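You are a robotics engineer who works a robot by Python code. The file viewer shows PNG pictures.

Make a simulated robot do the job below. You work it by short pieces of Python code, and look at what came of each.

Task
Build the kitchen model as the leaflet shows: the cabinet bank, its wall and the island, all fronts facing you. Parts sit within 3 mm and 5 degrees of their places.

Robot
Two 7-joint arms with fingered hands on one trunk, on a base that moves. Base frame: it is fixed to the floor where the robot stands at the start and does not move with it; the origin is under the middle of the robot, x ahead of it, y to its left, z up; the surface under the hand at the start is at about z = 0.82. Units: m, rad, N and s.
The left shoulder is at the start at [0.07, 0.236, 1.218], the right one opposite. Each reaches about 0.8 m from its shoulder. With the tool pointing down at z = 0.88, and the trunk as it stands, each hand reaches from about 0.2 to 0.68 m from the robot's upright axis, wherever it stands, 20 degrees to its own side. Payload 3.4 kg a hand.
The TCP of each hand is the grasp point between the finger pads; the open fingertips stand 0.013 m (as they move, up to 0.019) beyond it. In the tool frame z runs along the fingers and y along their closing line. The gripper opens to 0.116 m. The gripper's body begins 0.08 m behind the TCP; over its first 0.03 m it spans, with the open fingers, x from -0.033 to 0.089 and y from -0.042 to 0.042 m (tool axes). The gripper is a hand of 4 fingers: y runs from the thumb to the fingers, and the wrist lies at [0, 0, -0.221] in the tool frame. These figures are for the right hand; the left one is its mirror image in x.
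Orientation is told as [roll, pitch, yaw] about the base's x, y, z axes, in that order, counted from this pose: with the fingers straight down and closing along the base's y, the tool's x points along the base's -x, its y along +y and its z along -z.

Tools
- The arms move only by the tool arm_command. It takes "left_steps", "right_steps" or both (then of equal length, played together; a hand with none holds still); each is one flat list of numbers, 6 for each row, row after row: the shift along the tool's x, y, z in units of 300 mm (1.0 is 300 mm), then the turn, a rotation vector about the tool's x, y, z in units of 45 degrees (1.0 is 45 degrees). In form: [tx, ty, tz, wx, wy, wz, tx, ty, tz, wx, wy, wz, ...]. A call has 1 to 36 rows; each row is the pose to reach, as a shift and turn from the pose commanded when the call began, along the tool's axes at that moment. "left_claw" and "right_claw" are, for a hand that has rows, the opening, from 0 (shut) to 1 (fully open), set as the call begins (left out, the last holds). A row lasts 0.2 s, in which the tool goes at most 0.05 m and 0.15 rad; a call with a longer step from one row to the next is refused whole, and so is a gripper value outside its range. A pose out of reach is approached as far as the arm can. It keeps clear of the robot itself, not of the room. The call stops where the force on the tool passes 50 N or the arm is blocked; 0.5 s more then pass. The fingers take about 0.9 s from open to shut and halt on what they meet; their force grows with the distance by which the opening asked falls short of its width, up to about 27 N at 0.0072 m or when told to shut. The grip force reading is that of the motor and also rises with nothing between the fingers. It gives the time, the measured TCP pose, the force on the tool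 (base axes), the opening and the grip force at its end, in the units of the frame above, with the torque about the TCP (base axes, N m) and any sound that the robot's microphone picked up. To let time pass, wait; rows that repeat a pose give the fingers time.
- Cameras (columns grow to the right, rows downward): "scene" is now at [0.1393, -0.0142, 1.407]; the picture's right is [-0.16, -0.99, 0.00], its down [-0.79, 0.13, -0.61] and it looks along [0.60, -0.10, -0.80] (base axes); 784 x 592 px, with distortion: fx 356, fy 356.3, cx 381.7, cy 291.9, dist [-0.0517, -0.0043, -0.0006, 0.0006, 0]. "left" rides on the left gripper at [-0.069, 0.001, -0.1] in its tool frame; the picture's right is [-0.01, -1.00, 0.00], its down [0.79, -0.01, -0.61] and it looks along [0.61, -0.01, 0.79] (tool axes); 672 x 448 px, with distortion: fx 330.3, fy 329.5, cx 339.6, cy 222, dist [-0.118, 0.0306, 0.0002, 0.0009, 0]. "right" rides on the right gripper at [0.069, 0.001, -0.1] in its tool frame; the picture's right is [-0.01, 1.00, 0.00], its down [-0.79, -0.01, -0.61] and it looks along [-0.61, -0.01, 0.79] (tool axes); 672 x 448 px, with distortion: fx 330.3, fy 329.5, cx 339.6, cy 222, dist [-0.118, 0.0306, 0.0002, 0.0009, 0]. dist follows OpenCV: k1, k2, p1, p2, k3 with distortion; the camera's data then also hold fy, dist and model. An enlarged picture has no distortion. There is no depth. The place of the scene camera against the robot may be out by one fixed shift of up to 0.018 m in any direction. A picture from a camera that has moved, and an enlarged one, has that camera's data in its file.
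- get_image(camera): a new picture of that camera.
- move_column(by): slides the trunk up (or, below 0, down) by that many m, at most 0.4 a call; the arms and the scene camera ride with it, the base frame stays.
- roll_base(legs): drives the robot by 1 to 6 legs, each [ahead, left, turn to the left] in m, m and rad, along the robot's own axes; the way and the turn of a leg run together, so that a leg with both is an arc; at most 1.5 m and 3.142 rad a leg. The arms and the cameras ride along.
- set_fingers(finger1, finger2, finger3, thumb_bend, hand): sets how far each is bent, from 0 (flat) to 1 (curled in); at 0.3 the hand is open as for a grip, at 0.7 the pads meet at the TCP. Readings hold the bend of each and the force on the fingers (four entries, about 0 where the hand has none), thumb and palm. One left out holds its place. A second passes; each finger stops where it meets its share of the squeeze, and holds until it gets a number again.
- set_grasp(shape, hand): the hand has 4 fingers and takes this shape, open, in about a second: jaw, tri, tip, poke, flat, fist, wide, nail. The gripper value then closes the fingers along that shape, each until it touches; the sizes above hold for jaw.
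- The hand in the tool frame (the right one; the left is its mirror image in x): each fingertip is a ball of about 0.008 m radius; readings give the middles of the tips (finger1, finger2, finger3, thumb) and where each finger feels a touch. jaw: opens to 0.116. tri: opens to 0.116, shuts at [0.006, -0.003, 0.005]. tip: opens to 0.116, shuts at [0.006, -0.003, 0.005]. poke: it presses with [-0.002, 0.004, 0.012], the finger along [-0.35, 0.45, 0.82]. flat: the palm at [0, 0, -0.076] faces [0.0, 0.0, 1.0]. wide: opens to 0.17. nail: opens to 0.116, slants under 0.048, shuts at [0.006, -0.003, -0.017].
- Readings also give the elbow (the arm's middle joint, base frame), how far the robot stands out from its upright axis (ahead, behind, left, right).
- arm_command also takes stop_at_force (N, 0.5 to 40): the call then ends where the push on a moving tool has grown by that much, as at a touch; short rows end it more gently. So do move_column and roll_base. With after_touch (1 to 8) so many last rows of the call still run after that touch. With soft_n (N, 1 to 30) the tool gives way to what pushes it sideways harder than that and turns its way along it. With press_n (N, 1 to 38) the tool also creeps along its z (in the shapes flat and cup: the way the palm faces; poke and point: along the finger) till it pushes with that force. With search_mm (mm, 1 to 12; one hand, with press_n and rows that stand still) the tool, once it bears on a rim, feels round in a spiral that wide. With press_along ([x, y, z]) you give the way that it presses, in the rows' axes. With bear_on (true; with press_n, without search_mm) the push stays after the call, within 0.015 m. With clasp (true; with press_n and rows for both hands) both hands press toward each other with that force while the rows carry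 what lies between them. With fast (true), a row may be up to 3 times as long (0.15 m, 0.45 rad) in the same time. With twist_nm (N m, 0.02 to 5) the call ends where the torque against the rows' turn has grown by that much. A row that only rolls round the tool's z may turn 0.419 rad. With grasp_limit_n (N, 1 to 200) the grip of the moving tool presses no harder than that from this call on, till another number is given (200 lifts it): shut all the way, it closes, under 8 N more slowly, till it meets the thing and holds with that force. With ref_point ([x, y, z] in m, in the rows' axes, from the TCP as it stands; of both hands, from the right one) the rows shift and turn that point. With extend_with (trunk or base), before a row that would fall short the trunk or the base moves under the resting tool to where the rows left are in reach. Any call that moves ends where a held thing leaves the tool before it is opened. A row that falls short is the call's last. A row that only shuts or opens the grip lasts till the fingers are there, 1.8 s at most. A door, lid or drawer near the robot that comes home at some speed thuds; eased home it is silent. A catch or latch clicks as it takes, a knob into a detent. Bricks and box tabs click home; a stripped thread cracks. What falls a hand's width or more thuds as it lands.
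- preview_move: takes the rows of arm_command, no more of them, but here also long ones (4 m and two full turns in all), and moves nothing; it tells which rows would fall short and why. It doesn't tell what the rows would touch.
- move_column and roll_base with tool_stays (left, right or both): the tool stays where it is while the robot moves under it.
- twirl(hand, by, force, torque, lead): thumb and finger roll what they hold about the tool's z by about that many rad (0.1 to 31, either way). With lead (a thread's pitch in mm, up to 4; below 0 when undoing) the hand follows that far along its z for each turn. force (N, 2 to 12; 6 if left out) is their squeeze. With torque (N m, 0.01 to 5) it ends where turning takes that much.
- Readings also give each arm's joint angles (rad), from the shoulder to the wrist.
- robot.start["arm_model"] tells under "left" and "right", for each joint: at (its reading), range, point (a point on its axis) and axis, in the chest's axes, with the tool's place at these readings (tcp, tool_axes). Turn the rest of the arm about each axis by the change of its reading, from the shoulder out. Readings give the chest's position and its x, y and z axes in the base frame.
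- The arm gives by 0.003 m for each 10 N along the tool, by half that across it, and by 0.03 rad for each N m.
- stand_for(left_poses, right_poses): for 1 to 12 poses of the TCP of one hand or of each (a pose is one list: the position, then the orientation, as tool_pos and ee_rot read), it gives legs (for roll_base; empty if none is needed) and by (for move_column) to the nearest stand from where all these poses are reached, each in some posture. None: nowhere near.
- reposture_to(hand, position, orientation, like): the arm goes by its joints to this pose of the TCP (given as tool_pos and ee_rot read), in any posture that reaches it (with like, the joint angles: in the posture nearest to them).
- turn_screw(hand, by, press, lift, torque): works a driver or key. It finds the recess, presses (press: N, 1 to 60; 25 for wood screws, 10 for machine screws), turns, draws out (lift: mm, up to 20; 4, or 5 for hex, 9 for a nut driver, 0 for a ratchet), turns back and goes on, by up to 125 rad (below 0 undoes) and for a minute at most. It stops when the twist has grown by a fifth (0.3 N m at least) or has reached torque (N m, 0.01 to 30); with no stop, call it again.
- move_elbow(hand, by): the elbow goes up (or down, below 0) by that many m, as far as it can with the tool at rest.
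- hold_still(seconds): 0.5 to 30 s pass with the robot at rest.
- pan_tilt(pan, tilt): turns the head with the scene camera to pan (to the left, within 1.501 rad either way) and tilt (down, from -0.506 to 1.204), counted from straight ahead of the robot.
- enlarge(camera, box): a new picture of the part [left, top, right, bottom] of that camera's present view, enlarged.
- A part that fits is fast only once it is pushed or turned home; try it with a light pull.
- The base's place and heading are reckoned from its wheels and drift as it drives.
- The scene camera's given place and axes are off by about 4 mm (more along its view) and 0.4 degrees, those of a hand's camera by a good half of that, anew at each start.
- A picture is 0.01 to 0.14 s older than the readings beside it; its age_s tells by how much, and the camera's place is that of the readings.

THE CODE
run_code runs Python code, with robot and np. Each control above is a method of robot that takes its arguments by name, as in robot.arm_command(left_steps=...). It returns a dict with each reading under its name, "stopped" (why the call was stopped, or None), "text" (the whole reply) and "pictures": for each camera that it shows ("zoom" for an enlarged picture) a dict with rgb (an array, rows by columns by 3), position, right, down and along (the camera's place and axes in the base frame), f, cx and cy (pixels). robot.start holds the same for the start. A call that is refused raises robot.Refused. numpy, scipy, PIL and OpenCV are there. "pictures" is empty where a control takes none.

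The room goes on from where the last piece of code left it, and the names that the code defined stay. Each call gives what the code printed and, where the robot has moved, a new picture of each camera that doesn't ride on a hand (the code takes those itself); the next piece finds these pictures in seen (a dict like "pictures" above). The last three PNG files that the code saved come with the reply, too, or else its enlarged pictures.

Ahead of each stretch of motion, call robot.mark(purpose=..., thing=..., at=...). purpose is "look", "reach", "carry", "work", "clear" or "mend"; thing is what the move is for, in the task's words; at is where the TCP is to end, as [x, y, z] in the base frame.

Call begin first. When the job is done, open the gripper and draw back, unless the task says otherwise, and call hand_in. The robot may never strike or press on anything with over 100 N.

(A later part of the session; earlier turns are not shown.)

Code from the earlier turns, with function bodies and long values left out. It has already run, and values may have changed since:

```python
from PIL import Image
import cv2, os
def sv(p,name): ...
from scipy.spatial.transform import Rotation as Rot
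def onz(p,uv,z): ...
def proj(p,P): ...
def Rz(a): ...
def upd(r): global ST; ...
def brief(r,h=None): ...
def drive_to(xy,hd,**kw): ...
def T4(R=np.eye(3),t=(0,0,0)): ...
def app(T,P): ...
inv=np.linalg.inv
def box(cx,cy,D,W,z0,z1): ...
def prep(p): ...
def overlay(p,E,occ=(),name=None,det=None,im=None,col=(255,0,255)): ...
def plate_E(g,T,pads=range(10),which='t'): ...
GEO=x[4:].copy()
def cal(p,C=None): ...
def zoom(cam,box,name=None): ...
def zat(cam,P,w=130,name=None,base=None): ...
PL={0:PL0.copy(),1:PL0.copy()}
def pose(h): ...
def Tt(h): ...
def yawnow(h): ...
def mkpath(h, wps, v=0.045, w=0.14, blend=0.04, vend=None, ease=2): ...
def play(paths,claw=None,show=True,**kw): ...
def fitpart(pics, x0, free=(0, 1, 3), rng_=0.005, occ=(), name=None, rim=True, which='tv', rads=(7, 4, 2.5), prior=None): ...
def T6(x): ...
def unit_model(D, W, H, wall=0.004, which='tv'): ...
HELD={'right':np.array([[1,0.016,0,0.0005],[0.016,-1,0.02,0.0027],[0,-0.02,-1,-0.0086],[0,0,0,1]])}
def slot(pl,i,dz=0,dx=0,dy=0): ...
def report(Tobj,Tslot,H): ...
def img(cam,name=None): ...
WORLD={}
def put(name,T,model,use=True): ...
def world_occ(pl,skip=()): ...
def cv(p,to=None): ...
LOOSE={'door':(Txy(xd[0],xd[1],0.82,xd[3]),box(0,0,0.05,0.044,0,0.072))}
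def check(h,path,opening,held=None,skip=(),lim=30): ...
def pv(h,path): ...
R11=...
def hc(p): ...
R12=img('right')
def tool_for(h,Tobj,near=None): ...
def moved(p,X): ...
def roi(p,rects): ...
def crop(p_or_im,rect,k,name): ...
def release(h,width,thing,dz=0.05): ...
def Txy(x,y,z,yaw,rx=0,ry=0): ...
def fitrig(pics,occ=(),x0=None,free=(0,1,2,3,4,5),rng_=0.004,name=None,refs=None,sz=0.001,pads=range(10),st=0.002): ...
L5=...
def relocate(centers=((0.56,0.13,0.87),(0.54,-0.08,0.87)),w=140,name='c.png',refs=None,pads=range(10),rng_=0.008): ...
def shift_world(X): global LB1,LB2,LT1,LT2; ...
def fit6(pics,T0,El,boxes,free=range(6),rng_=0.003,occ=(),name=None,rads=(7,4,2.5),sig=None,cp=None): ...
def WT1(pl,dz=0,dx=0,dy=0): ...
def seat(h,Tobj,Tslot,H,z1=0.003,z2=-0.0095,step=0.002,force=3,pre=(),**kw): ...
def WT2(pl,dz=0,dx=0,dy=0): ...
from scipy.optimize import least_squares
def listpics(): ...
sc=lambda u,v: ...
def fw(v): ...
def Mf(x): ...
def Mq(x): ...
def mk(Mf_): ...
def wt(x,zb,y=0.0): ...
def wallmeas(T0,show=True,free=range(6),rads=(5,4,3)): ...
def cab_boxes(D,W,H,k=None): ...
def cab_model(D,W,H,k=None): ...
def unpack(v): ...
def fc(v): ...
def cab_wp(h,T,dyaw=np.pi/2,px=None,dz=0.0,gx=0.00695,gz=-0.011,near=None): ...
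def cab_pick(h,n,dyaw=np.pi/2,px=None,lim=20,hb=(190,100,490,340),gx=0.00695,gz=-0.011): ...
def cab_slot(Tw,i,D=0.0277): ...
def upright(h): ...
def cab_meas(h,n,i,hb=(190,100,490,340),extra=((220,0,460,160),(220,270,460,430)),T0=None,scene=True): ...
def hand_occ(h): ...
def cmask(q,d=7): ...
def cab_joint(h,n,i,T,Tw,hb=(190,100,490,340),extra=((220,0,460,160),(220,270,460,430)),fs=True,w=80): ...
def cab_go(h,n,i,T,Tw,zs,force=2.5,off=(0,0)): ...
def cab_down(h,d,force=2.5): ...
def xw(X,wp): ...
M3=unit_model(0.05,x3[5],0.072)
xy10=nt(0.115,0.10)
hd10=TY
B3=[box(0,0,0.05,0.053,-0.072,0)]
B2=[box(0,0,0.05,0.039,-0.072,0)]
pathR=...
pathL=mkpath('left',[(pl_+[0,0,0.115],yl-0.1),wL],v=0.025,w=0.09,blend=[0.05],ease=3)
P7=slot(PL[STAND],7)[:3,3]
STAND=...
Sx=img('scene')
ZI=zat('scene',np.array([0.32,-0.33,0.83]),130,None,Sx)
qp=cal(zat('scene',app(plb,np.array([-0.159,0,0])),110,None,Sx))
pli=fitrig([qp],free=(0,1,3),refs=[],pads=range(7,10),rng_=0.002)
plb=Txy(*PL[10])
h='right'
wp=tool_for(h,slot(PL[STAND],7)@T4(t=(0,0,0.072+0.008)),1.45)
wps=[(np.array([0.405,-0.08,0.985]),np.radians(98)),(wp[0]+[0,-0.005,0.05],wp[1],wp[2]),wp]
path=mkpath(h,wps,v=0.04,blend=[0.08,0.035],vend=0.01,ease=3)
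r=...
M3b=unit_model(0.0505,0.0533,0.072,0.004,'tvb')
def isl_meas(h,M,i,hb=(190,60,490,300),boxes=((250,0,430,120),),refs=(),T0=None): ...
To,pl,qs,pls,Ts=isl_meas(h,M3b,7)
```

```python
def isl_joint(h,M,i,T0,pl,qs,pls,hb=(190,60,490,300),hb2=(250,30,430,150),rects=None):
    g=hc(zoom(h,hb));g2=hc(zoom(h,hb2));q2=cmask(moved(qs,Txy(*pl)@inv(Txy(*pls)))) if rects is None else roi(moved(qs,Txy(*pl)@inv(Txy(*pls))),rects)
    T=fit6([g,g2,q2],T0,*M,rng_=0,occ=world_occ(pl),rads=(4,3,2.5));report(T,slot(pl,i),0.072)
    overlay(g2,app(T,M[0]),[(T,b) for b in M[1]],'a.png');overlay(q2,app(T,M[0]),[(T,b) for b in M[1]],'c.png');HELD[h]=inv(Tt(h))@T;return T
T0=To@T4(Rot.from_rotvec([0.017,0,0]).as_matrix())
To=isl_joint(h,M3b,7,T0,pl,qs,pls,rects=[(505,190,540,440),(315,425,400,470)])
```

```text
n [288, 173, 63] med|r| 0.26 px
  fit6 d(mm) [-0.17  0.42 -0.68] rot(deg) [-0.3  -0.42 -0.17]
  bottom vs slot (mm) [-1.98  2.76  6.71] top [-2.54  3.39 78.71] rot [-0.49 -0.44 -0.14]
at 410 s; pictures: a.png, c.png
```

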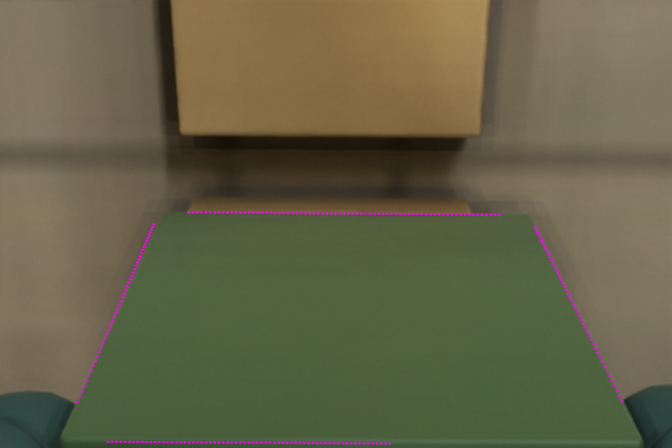

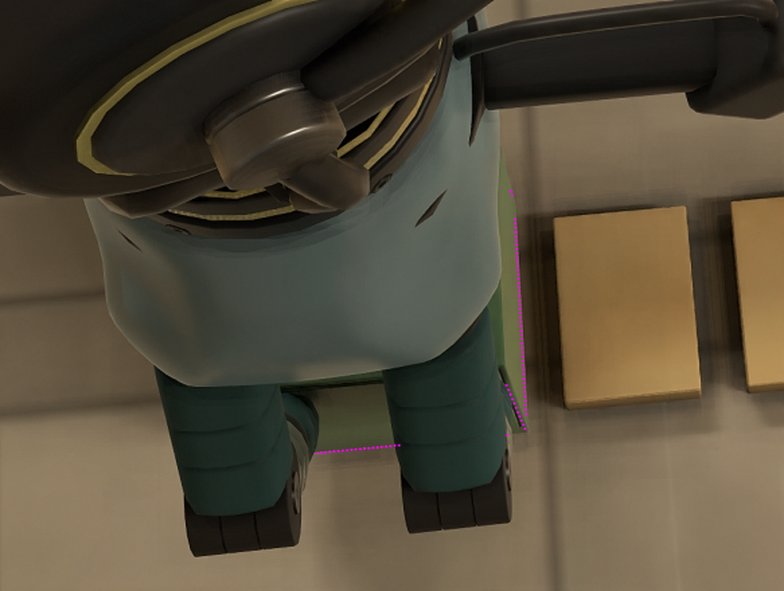

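```python
r=seat(h,To,slot(pl,7),0.072,z1=0.003,z2=-0.0095)
To,pl,qs,pls,Ts=isl_meas(h,M3b,7)
```

```text
right pos [0.398  0.0965 0.9047] rot [ 0.2 -0.5 83.4] F [0.1, 0.4, -0.2] open 0.0454 gf 8.0 elb [0.4298, -0.1917, 1.2303] q [1.323, 0.099, -1.969, 1.892, -1.957, 1.258, 1.899]
t 411.8 stopped None base [0.1286, 0.0826, -0.115] chest [0.1284, 0.083, 1.3067] {'left_touch': [[-0.0189, 0.0356, 0.007], None, None, [-0.0188, -0.0148, 0.0078]], 'right_touch': [[0.0196, 0.0263, 0.0042], [-0.0184, 0.0253, 0.0046], [-0.019, -0.0246, 0.0039], [0.018, -0.0243, 0.0042]], "right joints allow a turn about the tool's z of": [1.745, -4.887]}
sank 16.5 of 16.2 mm
  n [285] med|r| 0.27 px
  fit6 d(mm) [-0. -0.  0.] rot(deg) [0. 0. 0.]
  n [206] med [0.35]
  rig d(mm,mrad) [ 0.83 -1.59  1.56 -0.41  0.    0.  ]
  bottom vs slot (mm) [ 0.89  0.28 -9.69] top [ 0.99  0.19 62.31] rot [ 0.07  0.08 -0.21]
  n [152] med [0.16]
  rig d(mm,mrad) [-1.42  0.96  0.    0.88  0.    0.  ]
at 412 s; pictures: scene, a.png, b.png, c.png
```

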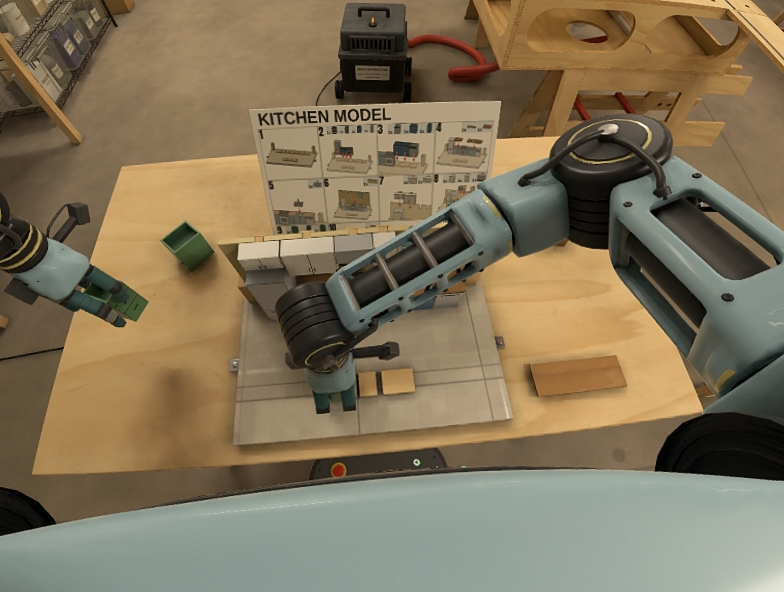

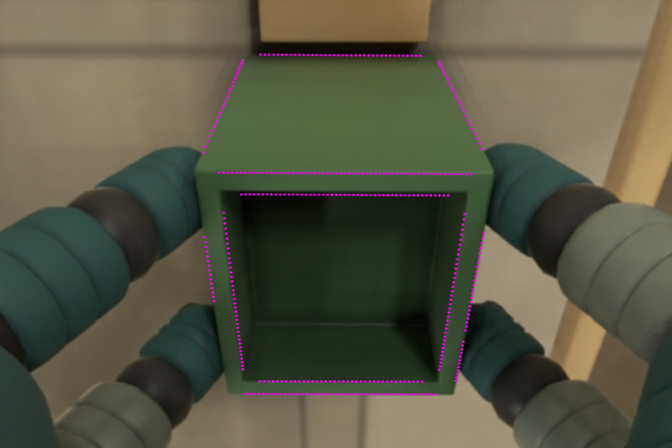

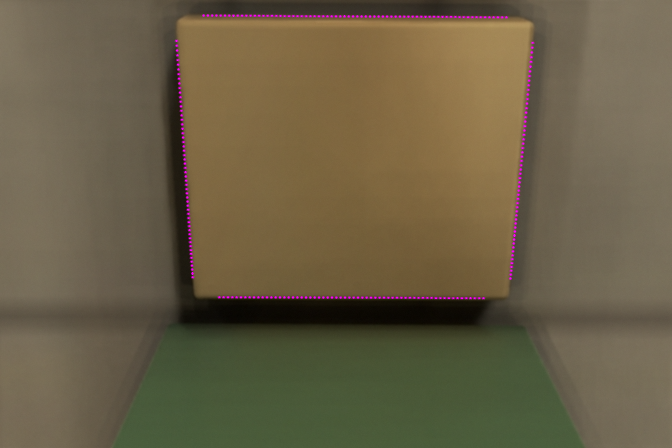

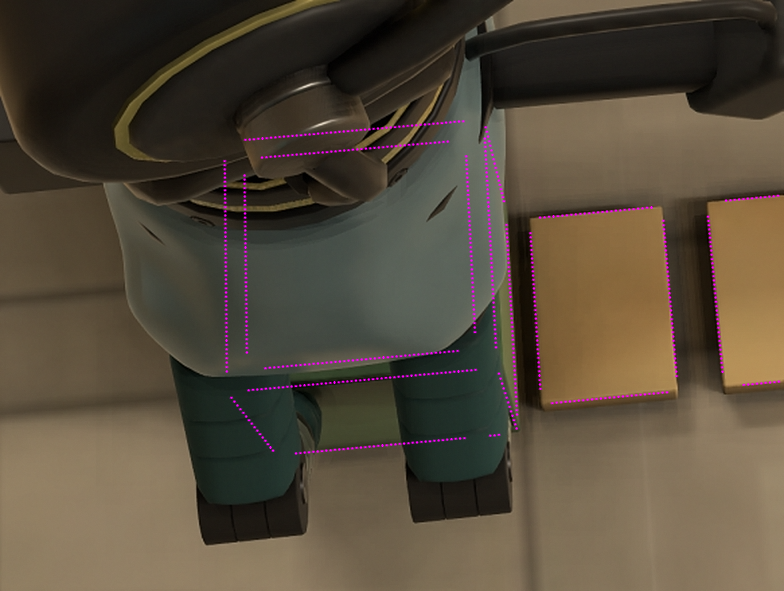

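```python
r=release(h,0.07,"island single-door cabinet")
To,pl,qs,pls,Ts=isl_meas(h,M3b,7,T0=To);put('g3',slot(np.zeros(4),7)@T4(t=(0,0,0.064)),M3)
allp=listpics();Pi=np.array([0.32,-0.33,0.826]);seen_=set()
for k,v in allp.items():
    if 'stand' not in v or v['stand'] not in PL or id(v) in seen_: continue
    seen_.add(id(v))
    try:
        p=cv(v);uv=proj(p,Pi)[0];H_,W_=v['rgb'].shape[:2];d=p['position']-Pi
        if -100<uv[0]<W_+100 and -100<uv[1]<H_+100:print(k,v['cam'],v['stand'],int(v['f']),uv.round(),'dist %.2f elev %.0f az %.0f'%(np.linalg.norm(d),np.degrees(np.arcsin(d[2]/np.linalg.norm(d))),np.degrees(np.arctan2(d[1],d[0]))))
    except Exception as e: pass
```

```text
n [325] med|r| 0.16 px
  fit6 d(mm) [-0.61  0.93 -0.67] rot(deg) [-0.77 -0.03  0.23]
  n [206] med [0.37]
  rig d(mm,mrad) [ 0.67 -1.72  1.79 -1.41  0.    0.  ]
  bottom vs slot (mm) [  0.41   0.23 -10.59] top [ 0.48  1.11 61.41] rot [-0.7   0.06  0.07]
  n [150] med [0.19]
  rig d(mm,mrad) [-1.51  0.71  0.    0.75  0.    0.  ]
L0 left 0 330 [668. 182.] dist 0.66 elev 36 az 66
R0 right 0 330 [250. -81.] dist 0.41 elev 76 az 56
S0 scene 0 356 [547. 391.] dist 0.67 elev 58 az 120
SR scene 0 356 [389. 367.] dist 0.66 elev 61 az 129
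ZR scene 0 675 [471. 421.] dist 0.66 elev 61 az 129
ZR2 scene 0 2135 [555. 613.] dist 0.66 elev 61 az 129
ZR3 scene 0 2135 [222. 661.] dist 0.66 elev 61 az 129
S1 scene 0 356 [592. 415.] dist 0.68 elev 57 az 119
L1 left 0 330 [668. 182.] dist 0.66 elev 36 az 66
R1 right 0 330 [250. -81.] dist 0.41 elev 76 az 55
Z1[dw] scene 0 1926 [147. 691.] dist 0.68 elev 57 az 119
Z1[itop] scene 0 1950 [374. 289.] dist 0.68 elev 57 az 119
L2 left 1 330 [564. 254.] dist 0.82 elev 36 az 40
S2 scene 1 356 [591. 588.] dist 0.74 elev 64 az 73
L3 left 2 330 [584. 290.] dist 1.08 elev 31 az 64
S3 scene 2 356 [637. 420.] dist 0.88 elev 54 az 81
S4 scene 2 356 [690. 513.] dist 0.86 elev 51 az 81
P[0] left 9 500 [582. 248.] dist 0.50 elev 43 az 32
P[2] left 9 764 [521. 435.] dist 0.50 elev 43 az 32
S5 scene 4 356 [670. 511.] dist 0.88 elev 53 az 82
R9 right 4 330 [731. 274.] dist 0.55 elev 24 az 53
R10 right 4 330 [762. 304.] dist 0.54 elev 21 az 53
S6 scene 4 356 [669. 511.] dist 0.88 elev 54 az 82
R11 right 4 330 [425. 359.] dist 0.41 elev 28 az 3
R12 right 4 330 [432. 390.] dist 0.39 elev 24 az 2
S7 scene 4 356 [650. 509.] dist 0.92 elev 56 az 82
R14 right 4 330 [114. 422.] dist 0.72 elev 16 az 27
G left 8 330 [100. 438.] dist 0.80 elev 14 az 58
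S scene 7 356 [499. 450.] dist 0.78 elev 73 az 95
L5 left 4 330 [240. 397.] dist 0.69 elev 23 az 66
R20 right 7 330 [162. 270.] dist 0.27 elev 38 az -49
pd scene 7 356 [500. 452.] dist 0.76 elev 73 az 94
Sx scene 10 356 [579. 377.] dist 0.75 elev 59 az 100
GR right 9 330 [344. 432.] dist 0.66 elev 19 az 7
GL left 9 330 [374. 475.] dist 0.95 elev 13 az 49
ZI scene 10 1994 [376. 289.] dist 0.75 elev 59 az 100
at 413 s; pictures: scene, a.png, b.png, c.png
```

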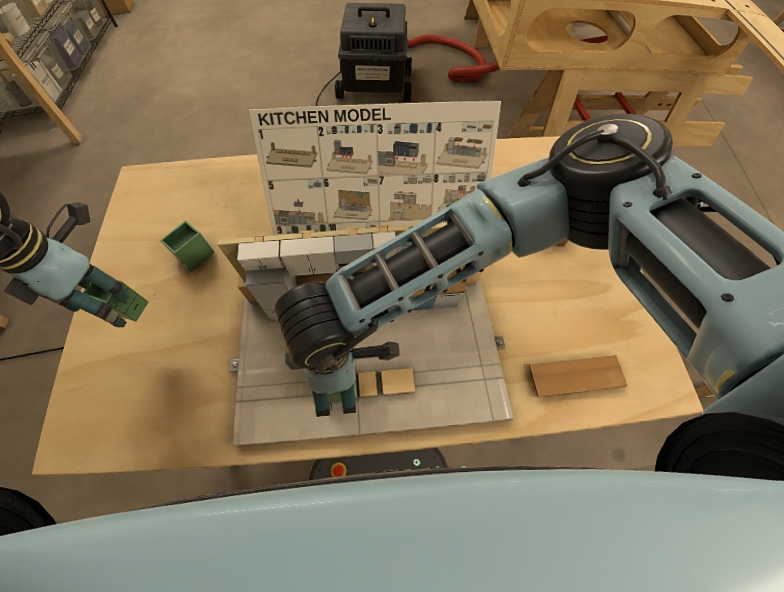

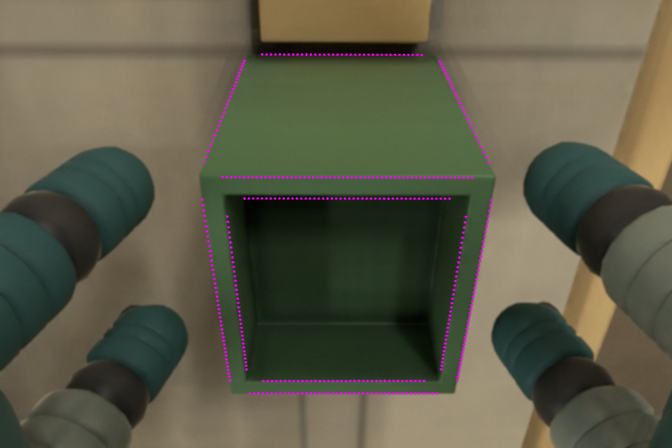

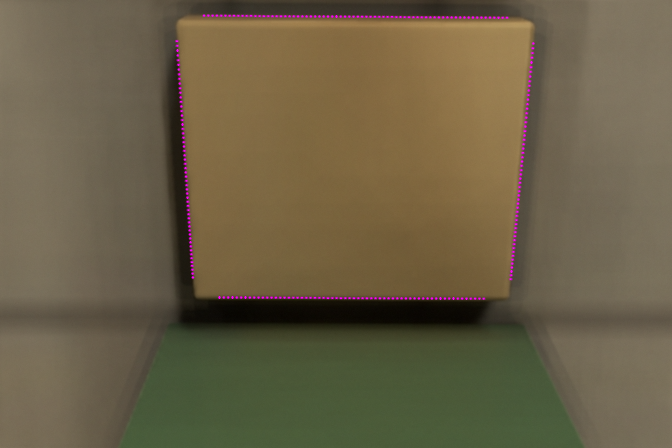

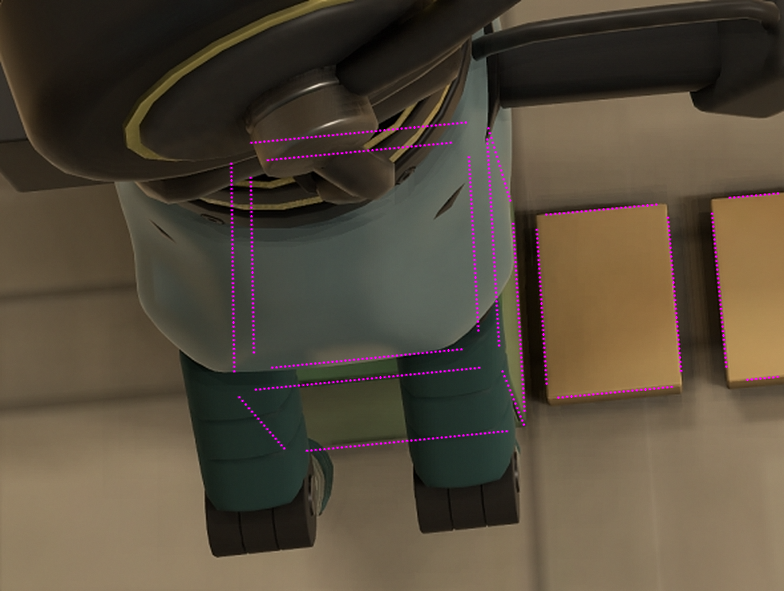

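```python
def bright(im,k=1.8): return np.clip(im.astype(float)*k,0,255).astype(np.uint8)
crop(bright(R12['rgb'],1.5),(340,355,520,425),5,'a.png');crop(bright(L5['rgb'],2),(190,370,290,425),8,'b.png');crop(bright(R11['rgb'],1.5),(335,325,515,395),5,'c.png')
```

```text
at 413 s; pictures: a.png, b.png, c.png
```

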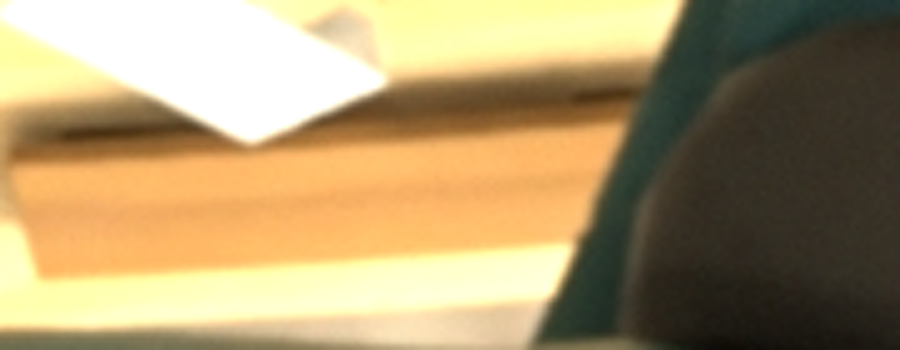

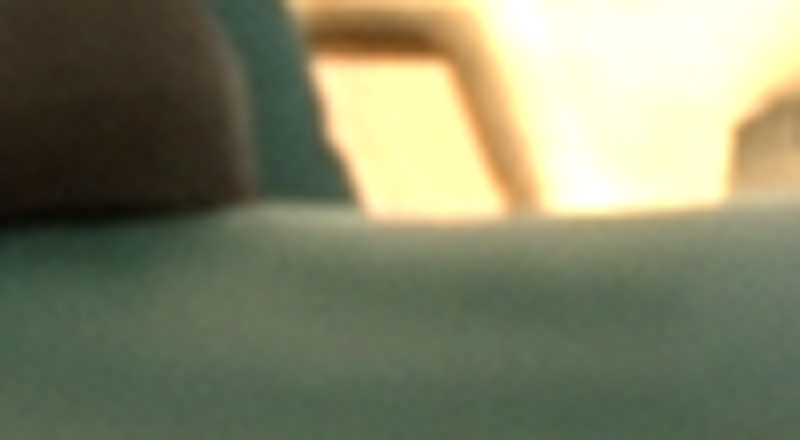

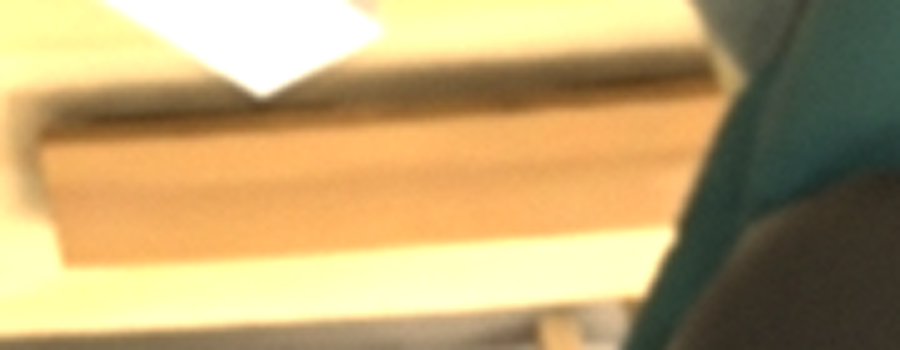

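```python
pI=cal(ZI)
for z in(0.828,0.830,0.832):
    C=onz(pI,np.array([(81,217),(590,168),(663,347),(132,400)],float),z);print(z,C.mean(0).round(4),np.linalg.norm(C-np.roll(C,1,0),axis=1).round(4),np.degrees(np.arctan2(*(C[0]-C[1]+C[3]-C[2])[1::-1])))
C=onz(pI,np.array([(81,217),(590,168),(663,347),(132,400)],float),0.830)
xi=fitpart([pI],[C.mean(0)[0],C.mean(0)[1],0.830,np.arctan2(*(C[0]-C[1]+C[3]-C[2])[1::-1])-np.pi/2,0.06,0.168,0.004,0.004],free=(0,1,3,4,5),rim=False,which='t',rng_=0.001,name='a.png')
Ti=Txy(*xi[:4])
for nm,p,pts in(('R11',R11,[(335+42/5,325+140/5),(335+75/5,325+120/5),(335+335/5,325+106/5),(335+548/5,325+88/5)]),('R12',R12,[(340+14/5,355+160/5),(340+62/5,355+133/5),(340+575/5,355+97/5)])):
    q=cv(p);print(nm,(app(inv(Ti),onz(q,np.array(pts[:1]),0.830))*1000).round(1),(app(inv(Ti),onz(q,np.array(pts[1:]),0.820))*1000).round(1))
from scipy.ndimage import map_coordinates
q=cv(R11);ys=np.linspace(0.095,-0.095,760);xs2=np.linspace(0.05,0.0,200)
Pp=app(Ti,np.stack([np.repeat(xs2,760),np.tile(ys,200),np.full(152000,-0.010)],1));uv=proj(q,Pp)
im=np.stack([map_coordinates(R11['rgb'][...,c].astype(float),uv[:,::-1].T,order=3).reshape(200,760) for c in range(3)],2);Image.fromarray(bright(im,2)).save('b.png')
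```

```text
0.828 [ 0.3229 -0.3272  0.828 ] [0.058  0.1711 0.0581 0.1716] 82.8903469862603
0.83 [ 0.3227 -0.326   0.83  ] [0.0578 0.1706 0.0579 0.1711] 82.8903469862603
0.832 [ 0.3224 -0.3248  0.832 ] [0.0577 0.1701 0.0578 0.1705] 82.89034698626028
  n [41] med|r| 0.05 px
xy -0.1366 -4.0845 top 0.8300 yaw -6.98 D 0.0601 W 7.7441 H 0.0040 wall 0.0040
R11 [[  28.4 3873.3    0. ]] [[  19.2 3866.7  -10. ]
 [  17.7 3808.6  -10. ]
 [  18.1 3761.   -10. ]]
R12 [[  25.5 3873.9    0. ]] [[  15.5 3864.8  -10. ]
 [  14.5 3758.3  -10. ]]
at 413 s; pictures: a.png, b.png
```

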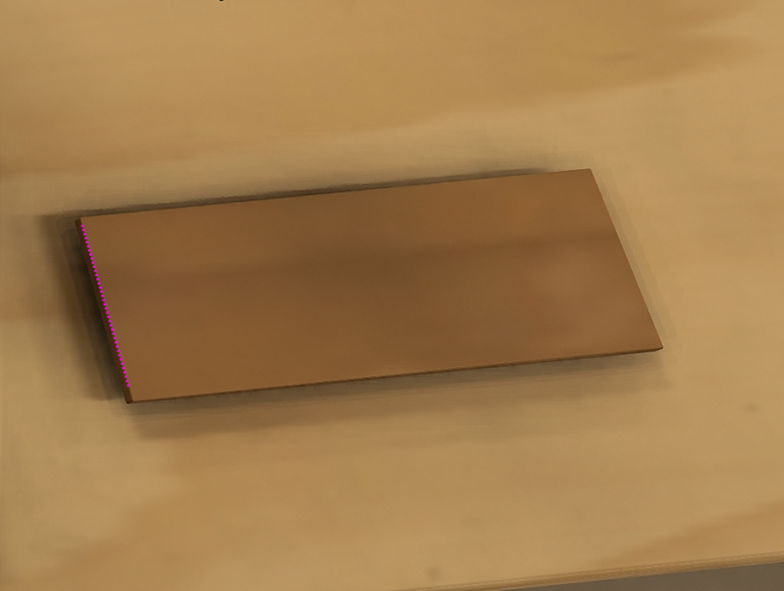

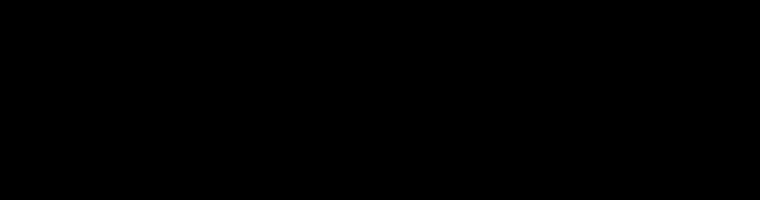

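```python
xi=np.array([0.3227,-0.326,0.830,np.radians(-7.1),0.058,0.1708,0.004,0.004]);Ti=Txy(*xi[:4]);LOOSE['itop']=(Txy(xi[0],xi[1],0.82,xi[3]),box(0,0,0.058,0.171,0,0.01))
h='right';p0,_=pose(h);y0=yawnow(h)
Pk=app(Ti,np.array([0.16,0,0]));Pk[2]=0.868;tl=Rz(xi[3])@np.array([0,np.radians(25),0])
path=mkpath(h,[(p0+[0,0,0.045],y0),(np.array([0.43,-0.15,0.955]),np.radians(125),tl*0.3),(Pk+[-0.005,0.015,0.04],np.radians(168),tl*0.9),(Pk,np.radians(172.9),tl)],blend=[0.025,0.1,0.04],vend=0.02)
cl=check(h,path,0.09,lim=50);print(T4(path[-1][1],path[-1][0])@np.array([0.069,0,-0.1,1]))
if pv(h,path) and min(v[0] for k,v in cl.items() if k!='hand-g3')>15:
    robot.mark(purpose="look",thing="island top",at=[float(v) for v in Pk])
    r=play({h:path},{h:0.085});G=img(h,'a.png')
    IT=[zat(h,app(Ti,np.array([0.025,y,-0.005])),150,None,G) for y in(0.045,-0.045)]
    for p,nm in zip(IT,('b.png','c.png')):Image.fromarray(bright(p['rgb'],1.8)).save(nm)
```

```text
clearances {'hand-g3': (17.1, 0), 'hand-wt2': (11.6, 7), 'hand-drA': (48.8, 3), 'hand-dbl': (31.9, 5), 'hand-sink': (34.9, 5), 'hand-dw': (16.5, 7), 'hand-sink1': (48.3, 5), 'hand-w_single': (14.0, 7), 'hand-wall6': (31.3, 7), 'hand-wall': (30.0, 8), 'hand-w_single1': (48.5, 7), 'hand-postR': (33.7, 9), 'hand-postR2': (33.7, 9), 'hand-table': (28.4, 14)}
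[ 0.5855 -0.3587  0.9295  1.    ]
  15 rows: every row is in reach
at 413 s; pictures: scene
```

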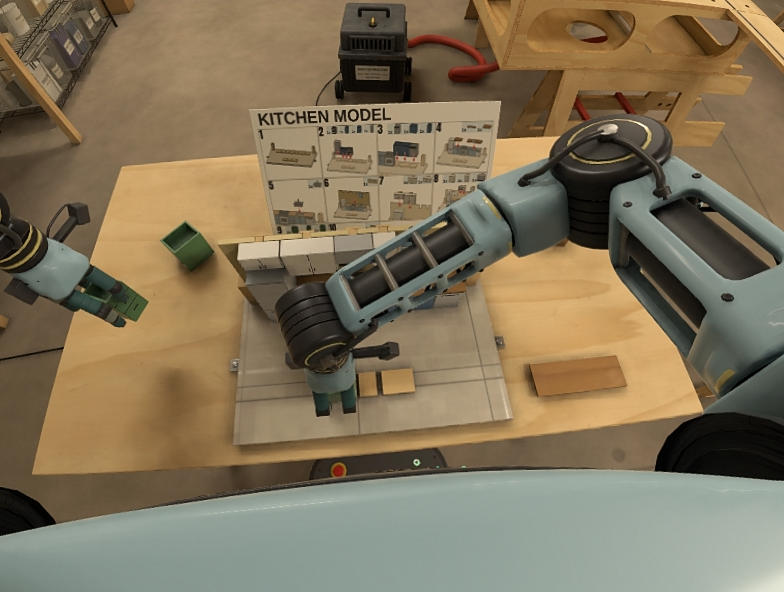

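```python
path=mkpath(h,[(p0+[0,0,0.045],y0),(np.array([0.385,-0.17,0.96]),np.radians(110),tl*0.1),(np.array([0.44,-0.325,0.915]),np.radians(160),tl*0.75),(Pk,np.radians(172.9),tl)],blend=[0.025,0.1,0.05],vend=0.02)
cl=check(h,path,0.09,lim=50)
if pv(h,path) and min(v[0] for k,v in cl.items() if k!='hand-g3')>22:
    robot.mark(purpose="look",thing="island top",at=[float(v) for v in Pk])
    r=play({h:path},{h:0.085});G=img(h,'a.png')
    IT=[zat(h,app(Ti,np.array([0.025,y,-0.005])),150,None,G) for y in(0.045,-0.045)]
    for p,nm in zip(IT,('b.png','c.png')):Image.fromarray(bright(p['rgb'],1.8)).save(nm)
```

```text
clearances {'hand-g3': (17.1, 0), 'hand-wt2': (48.9, 7), 'hand-table': (28.4, 16)}
  17 rows: every row is in reach
right pos [ 0.4813 -0.3473  0.8686] rot [  0.2 -25.  173. ] F [0.1, -0.4, 0.2] open 0.0828 gf 0.1 elb [0.3311, -0.3768, 1.2548] q [1.365, 0.885, -2.068, 1.204, -1.316, 1.328, -1.314]
t 417.0 stopped None base [0.1286, 0.0826, -0.115] chest [0.1283, 0.0821, 1.3052] {'left_touch': [[-0.019, 0.0349, 0.0067], None, None, [-0.0194, -0.0151, 0.0079]], "right joints allow a turn about the tool's z of": [4.363, -1.571]}
at 417 s; pictures: scene, a.png, b.png, c.png
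```

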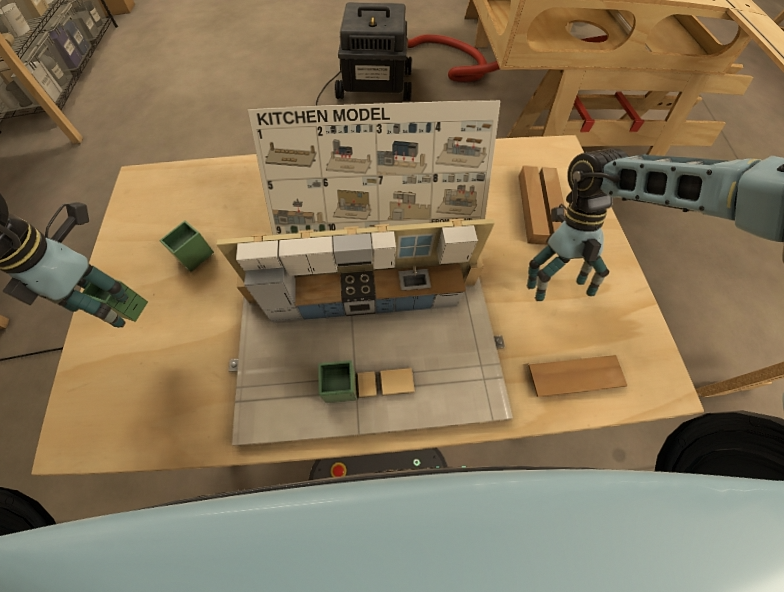

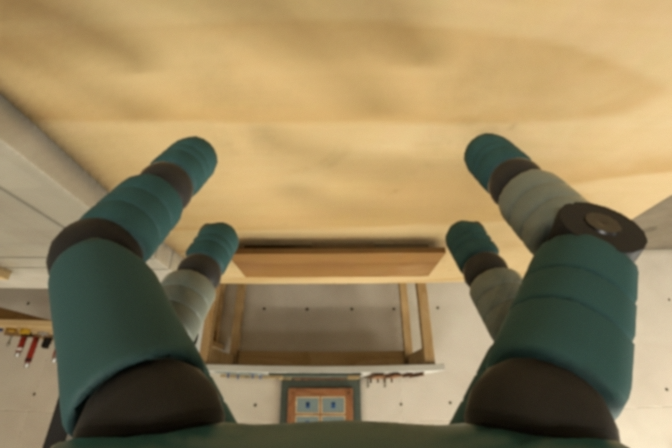

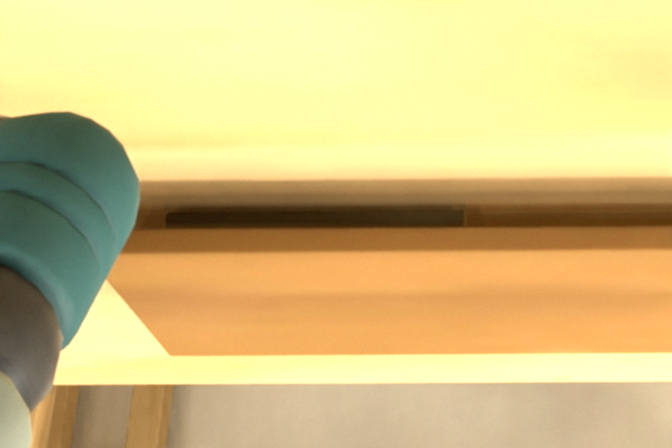

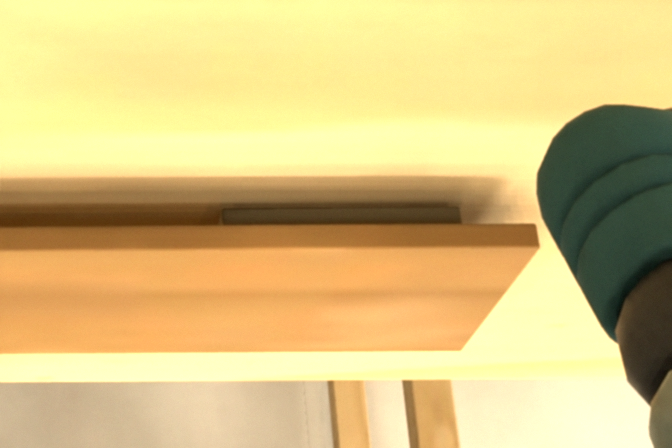

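```python
print(WT1,WT2 if not isinstance(WT2,tuple) else WT2[1])
ia,ib=hc(IT[0]),hc(IT[1])
# top: pose in the hand's view from its corners, size from the scene
def fi(v):
    T=Txy(v[0],v[1],v[2],v[3]);D,W,t=0.058,0.1708,v[4];o=[]
    for p,X,uv in [(ib,(D/2,-W/2,0),(539,246)),(ib,(D/2,-W/2,-t),(535,224)),(ib,(-D/2,-W/2,0),(461,350)),(ia,(-D/2,W/2,0),(171,355))]:o+=list(proj(p,app(T,np.array(X)))[0]-uv)
    o.append(proj(ia,app(T,np.array((D/2,0.06,0))))[0][1]-251.5);o.append(proj(ia,app(T,np.array((D/2,0.06,-t))))[0][1]-227.5)
    return np.array(o)
s=least_squares(fi,[0.3227,-0.326,0.83,xi[3],0.004],x_scale=0.001);print(s.x,s.fun.round(1));Th=Txy(*s.x[:4])
for hgt in(0.009,0.010,0.011,0.012):
    A=app(inv(Th),onz(ia,np.array([(166,211),(465,210)],float),s.x[2]-hgt));B=app(inv(Th),onz(ib,np.array([(222,209),(458,207)],float),s.x[2]-hgt));print(hgt,(A[:,:2]*1000).round(1).tolist(),(B[:,:2]*1000).round(1).tolist())
```

```text
<function WT1 at 0x7f8d8605b4c0> <function WT2 at 0x7f8d8609dd00>
[ 0.3201 -0.3241  0.8319 -0.1278  0.0044] [ 0.4  0.2  0.4 -0.8 -1.1 -0.2  0.1  0.2 -0.1  0.7]
0.009 [[26.4, 73.5], [26.0, 19.5]] [[25.7, -30.0], [25.9, -72.9]]
0.01 [[24.1, 74.2], [23.7, 19.7]] [[23.4, -30.3], [23.6, -73.6]]
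0.011 [[21.8, 74.9], [21.4, 19.9]] [[21.1, -30.6], [21.4, -74.3]]
0.012 [[19.5, 75.6], [19.1, 20.1]] [[18.8, -30.9], [19.1, -75.0]]
at 417 s; pictures: none, as the robot has not moved
```

```python
Sx=img('scene');plb=Txy(*PL[STAND])
qp=cal(zat('scene',app(plb,np.array([-0.159,0.01,0.02])),110,None,Sx));pli=fitrig([qp],free=(0,1,3),refs=[],pads=range(8,10),rng_=0.002)
Tg=fit6([qp],Txy(*pli)@WORLD['g3']['T'],*M3b,free=(0,1,2,5),rng_=0.0012,rads=(5,3,2),name='a.png');WORLD['g3']['T']=inv(Txy(*pli))@Tg;print(WORLD['g3']['T'][:3,3])
h='left';HELD[h]=upright(h)
wp=tool_for(h,slot(PL[STAND],8)@T4(t=(0,-0.007,0.072+0.008)),-1.7);print(wp)
p0,_=pose(h);y0=yawnow(h)
wps=[(np.array([0.465,0.22,1.0]),np.radians(-65)),(wp[0]+[0,-0.006,0.082],wp[1],wp[2]),wp]
path=mkpath(h,wps,v=0.04,blend=[0.1,0.02],vend=0.01,ease=3)
cl=check(h,path,0.085,(HELD[h],B2),lim=40);ok=pv(h,path)
```

```text
n [224] med [0.15]
  rig d(mm,mrad) [-1.31  0.79  0.    0.43  0.    0.  ]
  n [372] med|r| 0.34 px
  fit6 d(mm) [ 0.95 -0.03 -2.8 ] rot(deg) [ 0.    0.   -0.03]
[-0.1582  0.053   0.0612]
(array([0.3812, 0.065 , 0.9212]), np.float64(-1.6973904166031435), array([ 0.,  0., -0.]))
  clearances {'held-fridge': (27.3, 5), 'hand-fridge': (24.0, 6), 'held-g3': (8.1, 17), 'hand-g3': (8.8, 17), 'held-plate': (16.0, 17), 'held-table': (35.2, 17)}
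  18 rows: every row is in reach
at 417 s; pictures: scene, a.png
```

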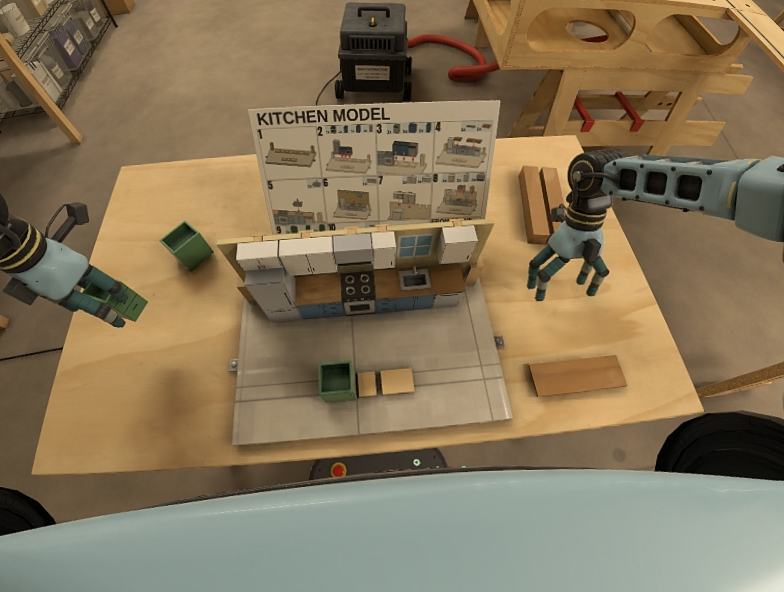

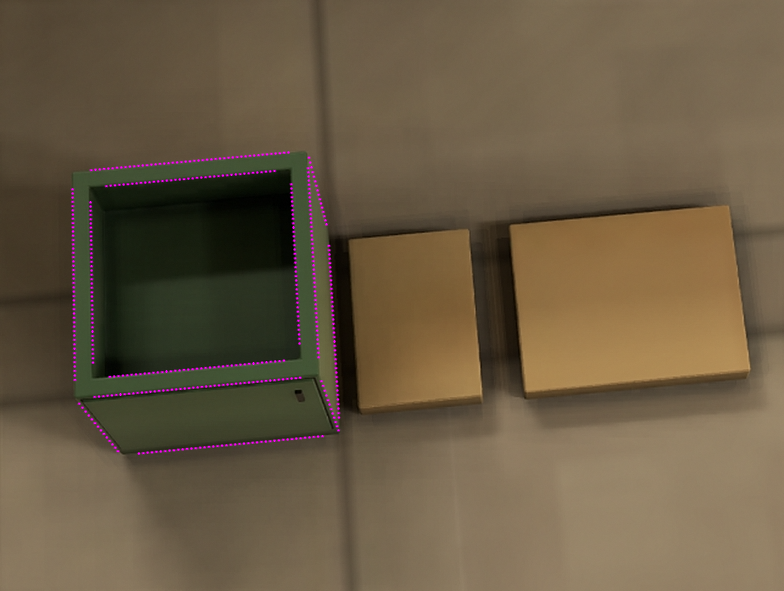

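```python
WORLD['g3']['T'][:3,3]=[-0.1592,0.053,0.0637]
robot.mark(purpose="carry",thing="island drawer cabinet",at=[float(v) for v in wp[0]-[0,-0.007,0.016]])
r=upd(robot.set_fingers(hand='left',finger2=0.38));print(r['left_fingertips'],r['left_finger forces'])
r=play({h:path});print(r['left_finger forces'])
M2b=unit_model(0.0505,0.039,0.072,0.004,'tvb');hb=(170,20,470,270)
img(h,'a.png');zat('scene',wp[0]-[0,0,0.04],110,'b.png');
```

```text
[[-0.0187, 0.0397, 0.0079], [0.0182, 0.0541, 0.0053], [0.0188, -0.0424, 0.0053], [-0.0192, -0.0211, 0.0084]] [8.5, 0.0, 0.0, 0.0, 8.4, 0.0]
left pos [0.3808 0.0645 0.9203] rot [  0.2   0.2 -97.3] F [-0.6, -0.2, 0.2] open 0.0458 gf 8.6 elb [0.4799, 0.343, 1.2236] q [1.281, 0.325, -1.936, 2.122, -2.059, 1.347, -1.246]
t 422.7 stopped None base [0.1286, 0.0826, -0.115] chest [0.1284, 0.08, 1.3093] {'left_touch': [[-0.0195, 0.0348, 0.0078], None, None, [-0.0191, -0.0142, 0.0078]], "left joints allow a turn about the tool's z of": [1.92, -4.887]}
[8.4, 0.0, 0.1, 0.0, 8.4, 0.0]
at 423 s; pictures: scene, a.png, b.png
```

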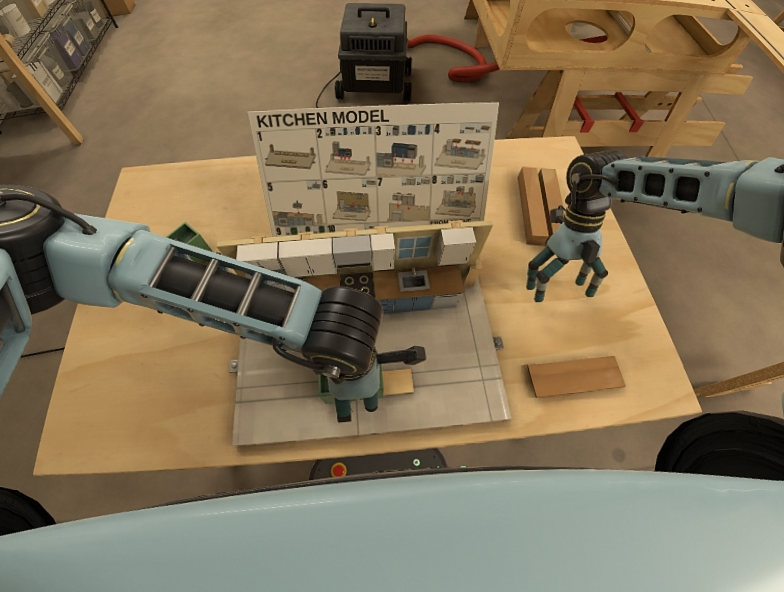

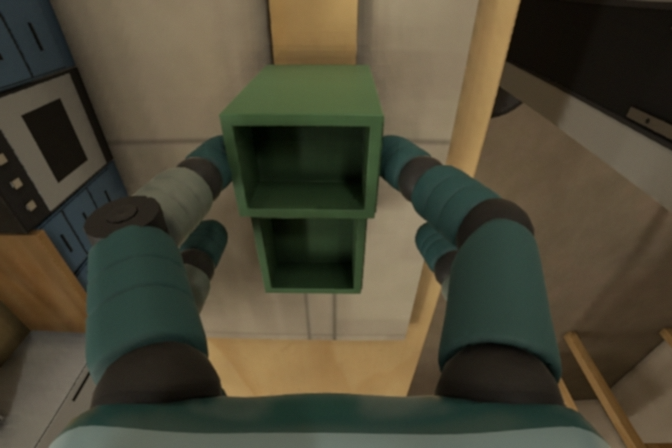

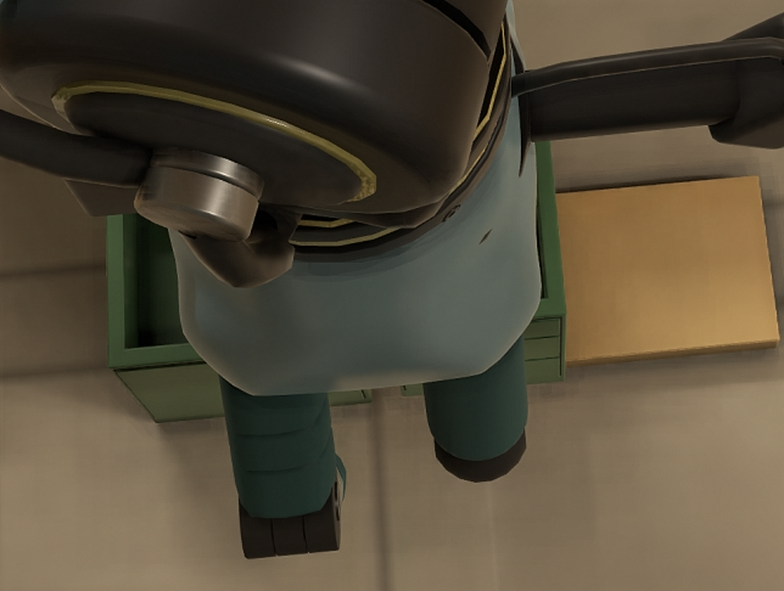

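```python
def isl_full(h,M,i,hb,boxes,refs,T0=None,rects=None,w=100):
    g=hc(zoom(h,hb));P=[hc(zoom(h,b)) for b in boxes];x0=PL[STAND]
    Mt=(M[0][M[0][:,:,2].max(1)>-0.07],M[1])
    To=fit6([g],Tt(h)@HELD[h] if T0 is None else T0,*Mt,rng_=0.0016,occ=world_occ(x0),sig=(0.002,0.002,0.002,0.03,0.03,0.02))
    To=fit6([g],To,*M,rng_=0,rads=(5,3,2.5),occ=world_occ(x0),sig=(0.002,0.002,0.002,0.03,0.03,0.02))
    oc=[(To,b) for b in M[1]]
    pl=fitrig(P,oc,x0=x0,free=(0,1,2,3),refs=list(refs),name='b.png',rng_=0.004,pads=range(7,10),sz=0.0005);report(To,slot(pl,i),0.072)
    qs=cmask2(cal(zat('scene',To[:3,3]-[0,0,0.05],w)),h);pls=fitrig([qs],oc,free=(0,1,3),refs=list(refs),pads=range(7,10),rng_=0.003)
    q2=moved(qs,Txy(*pl)@inv(Txy(*pls)))
    if rects: q2=roi(q2,rects)
    T=fit6([g,q2],To,*M,rng_=0,occ=world_occ(pl),rads=(7,4,2.5),name='a.png');report(T,slot(pl,i),0.072);HELD[h]=inv(Tt(h))@T
    im=overlay(q2,app(T,M[0]),[(T,b) for b in M[1]]+world_occ(pl))
    overlay(moved(qs,Txy(*pl)@inv(Txy(*pls))),np.concatenate([plate_E(GEO,Txy(*pl),range(7,10))]+[app(Txy(*pl)@WORLD[k]['T'],WORLD[k]['E']) for k in refs]),[(T,b) for b in M[1]]+world_occ(pl),'c.png',im=im,col=(0,255,0))
    return T,pl
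def cmask2(q,h,d=5):
    # hand (blue-green, dark grey) against green units (yellow-green) and the plate
    q=dict(prep(q));a=cv2.GaussianBlur(q['rgb'].astype(np.float32),(0,0),1.5)
    m=(a[...,2]>0.80*a[...,1]);m=cv2.morphologyEx(m.astype(np.uint8),cv2.MORPH_OPEN,np.ones((9,9),np.uint8))
    m&=((a[...,0]<a[...,1]+2)|(a.max(2)<60)).astype(np.uint8)
    q['teal']=cv2.dilate(m,np.ones((2*d+1,2*d+1),np.uint8))>0;return q
To,pl=isl_full(h,M2b,8,hb,((230,0,410,120),(220,190,410,316)),('g3',))
```

```text
n [238] med|r| 0.32 px
  fit6 d(mm) [ 0.81 -0.25 -0.68] rot(deg) [0.94 0.96 0.22]
  n [255] med|r| 0.33 px
  fit6 d(mm) [-0.02 -0.2   0.41] rot(deg) [-0.65  0.81  0.31]
  n [139, 0, 0, 310] med [0.7, None, None, 0.43]
  rig d(mm,mrad) [ 0.98 -0.72 -1.06 -0.89  0.    0.  ]
  bottom vs slot (mm) [-2.64 -7.03  7.92] top [-0.64 -7.59 79.89] rot [0.46 1.59 0.56]
  n [109, 82] med [0.2, 0.69]
  rig d(mm,mrad) [-1.49  0.59  0.    0.07  0.    0.  ]
  n [269, 77] med|r| 0.46 px
  fit6 d(mm) [ 0.04  0.2  -0.34] rot(deg) [-0.05 -0.83 -0.41]
  bottom vs slot (mm) [-1.58 -6.88  7.56] top [-0.61 -7.39 79.55] rot [0.4  0.77 0.14]
at 423 s; pictures: b.png, a.png, c.png
```

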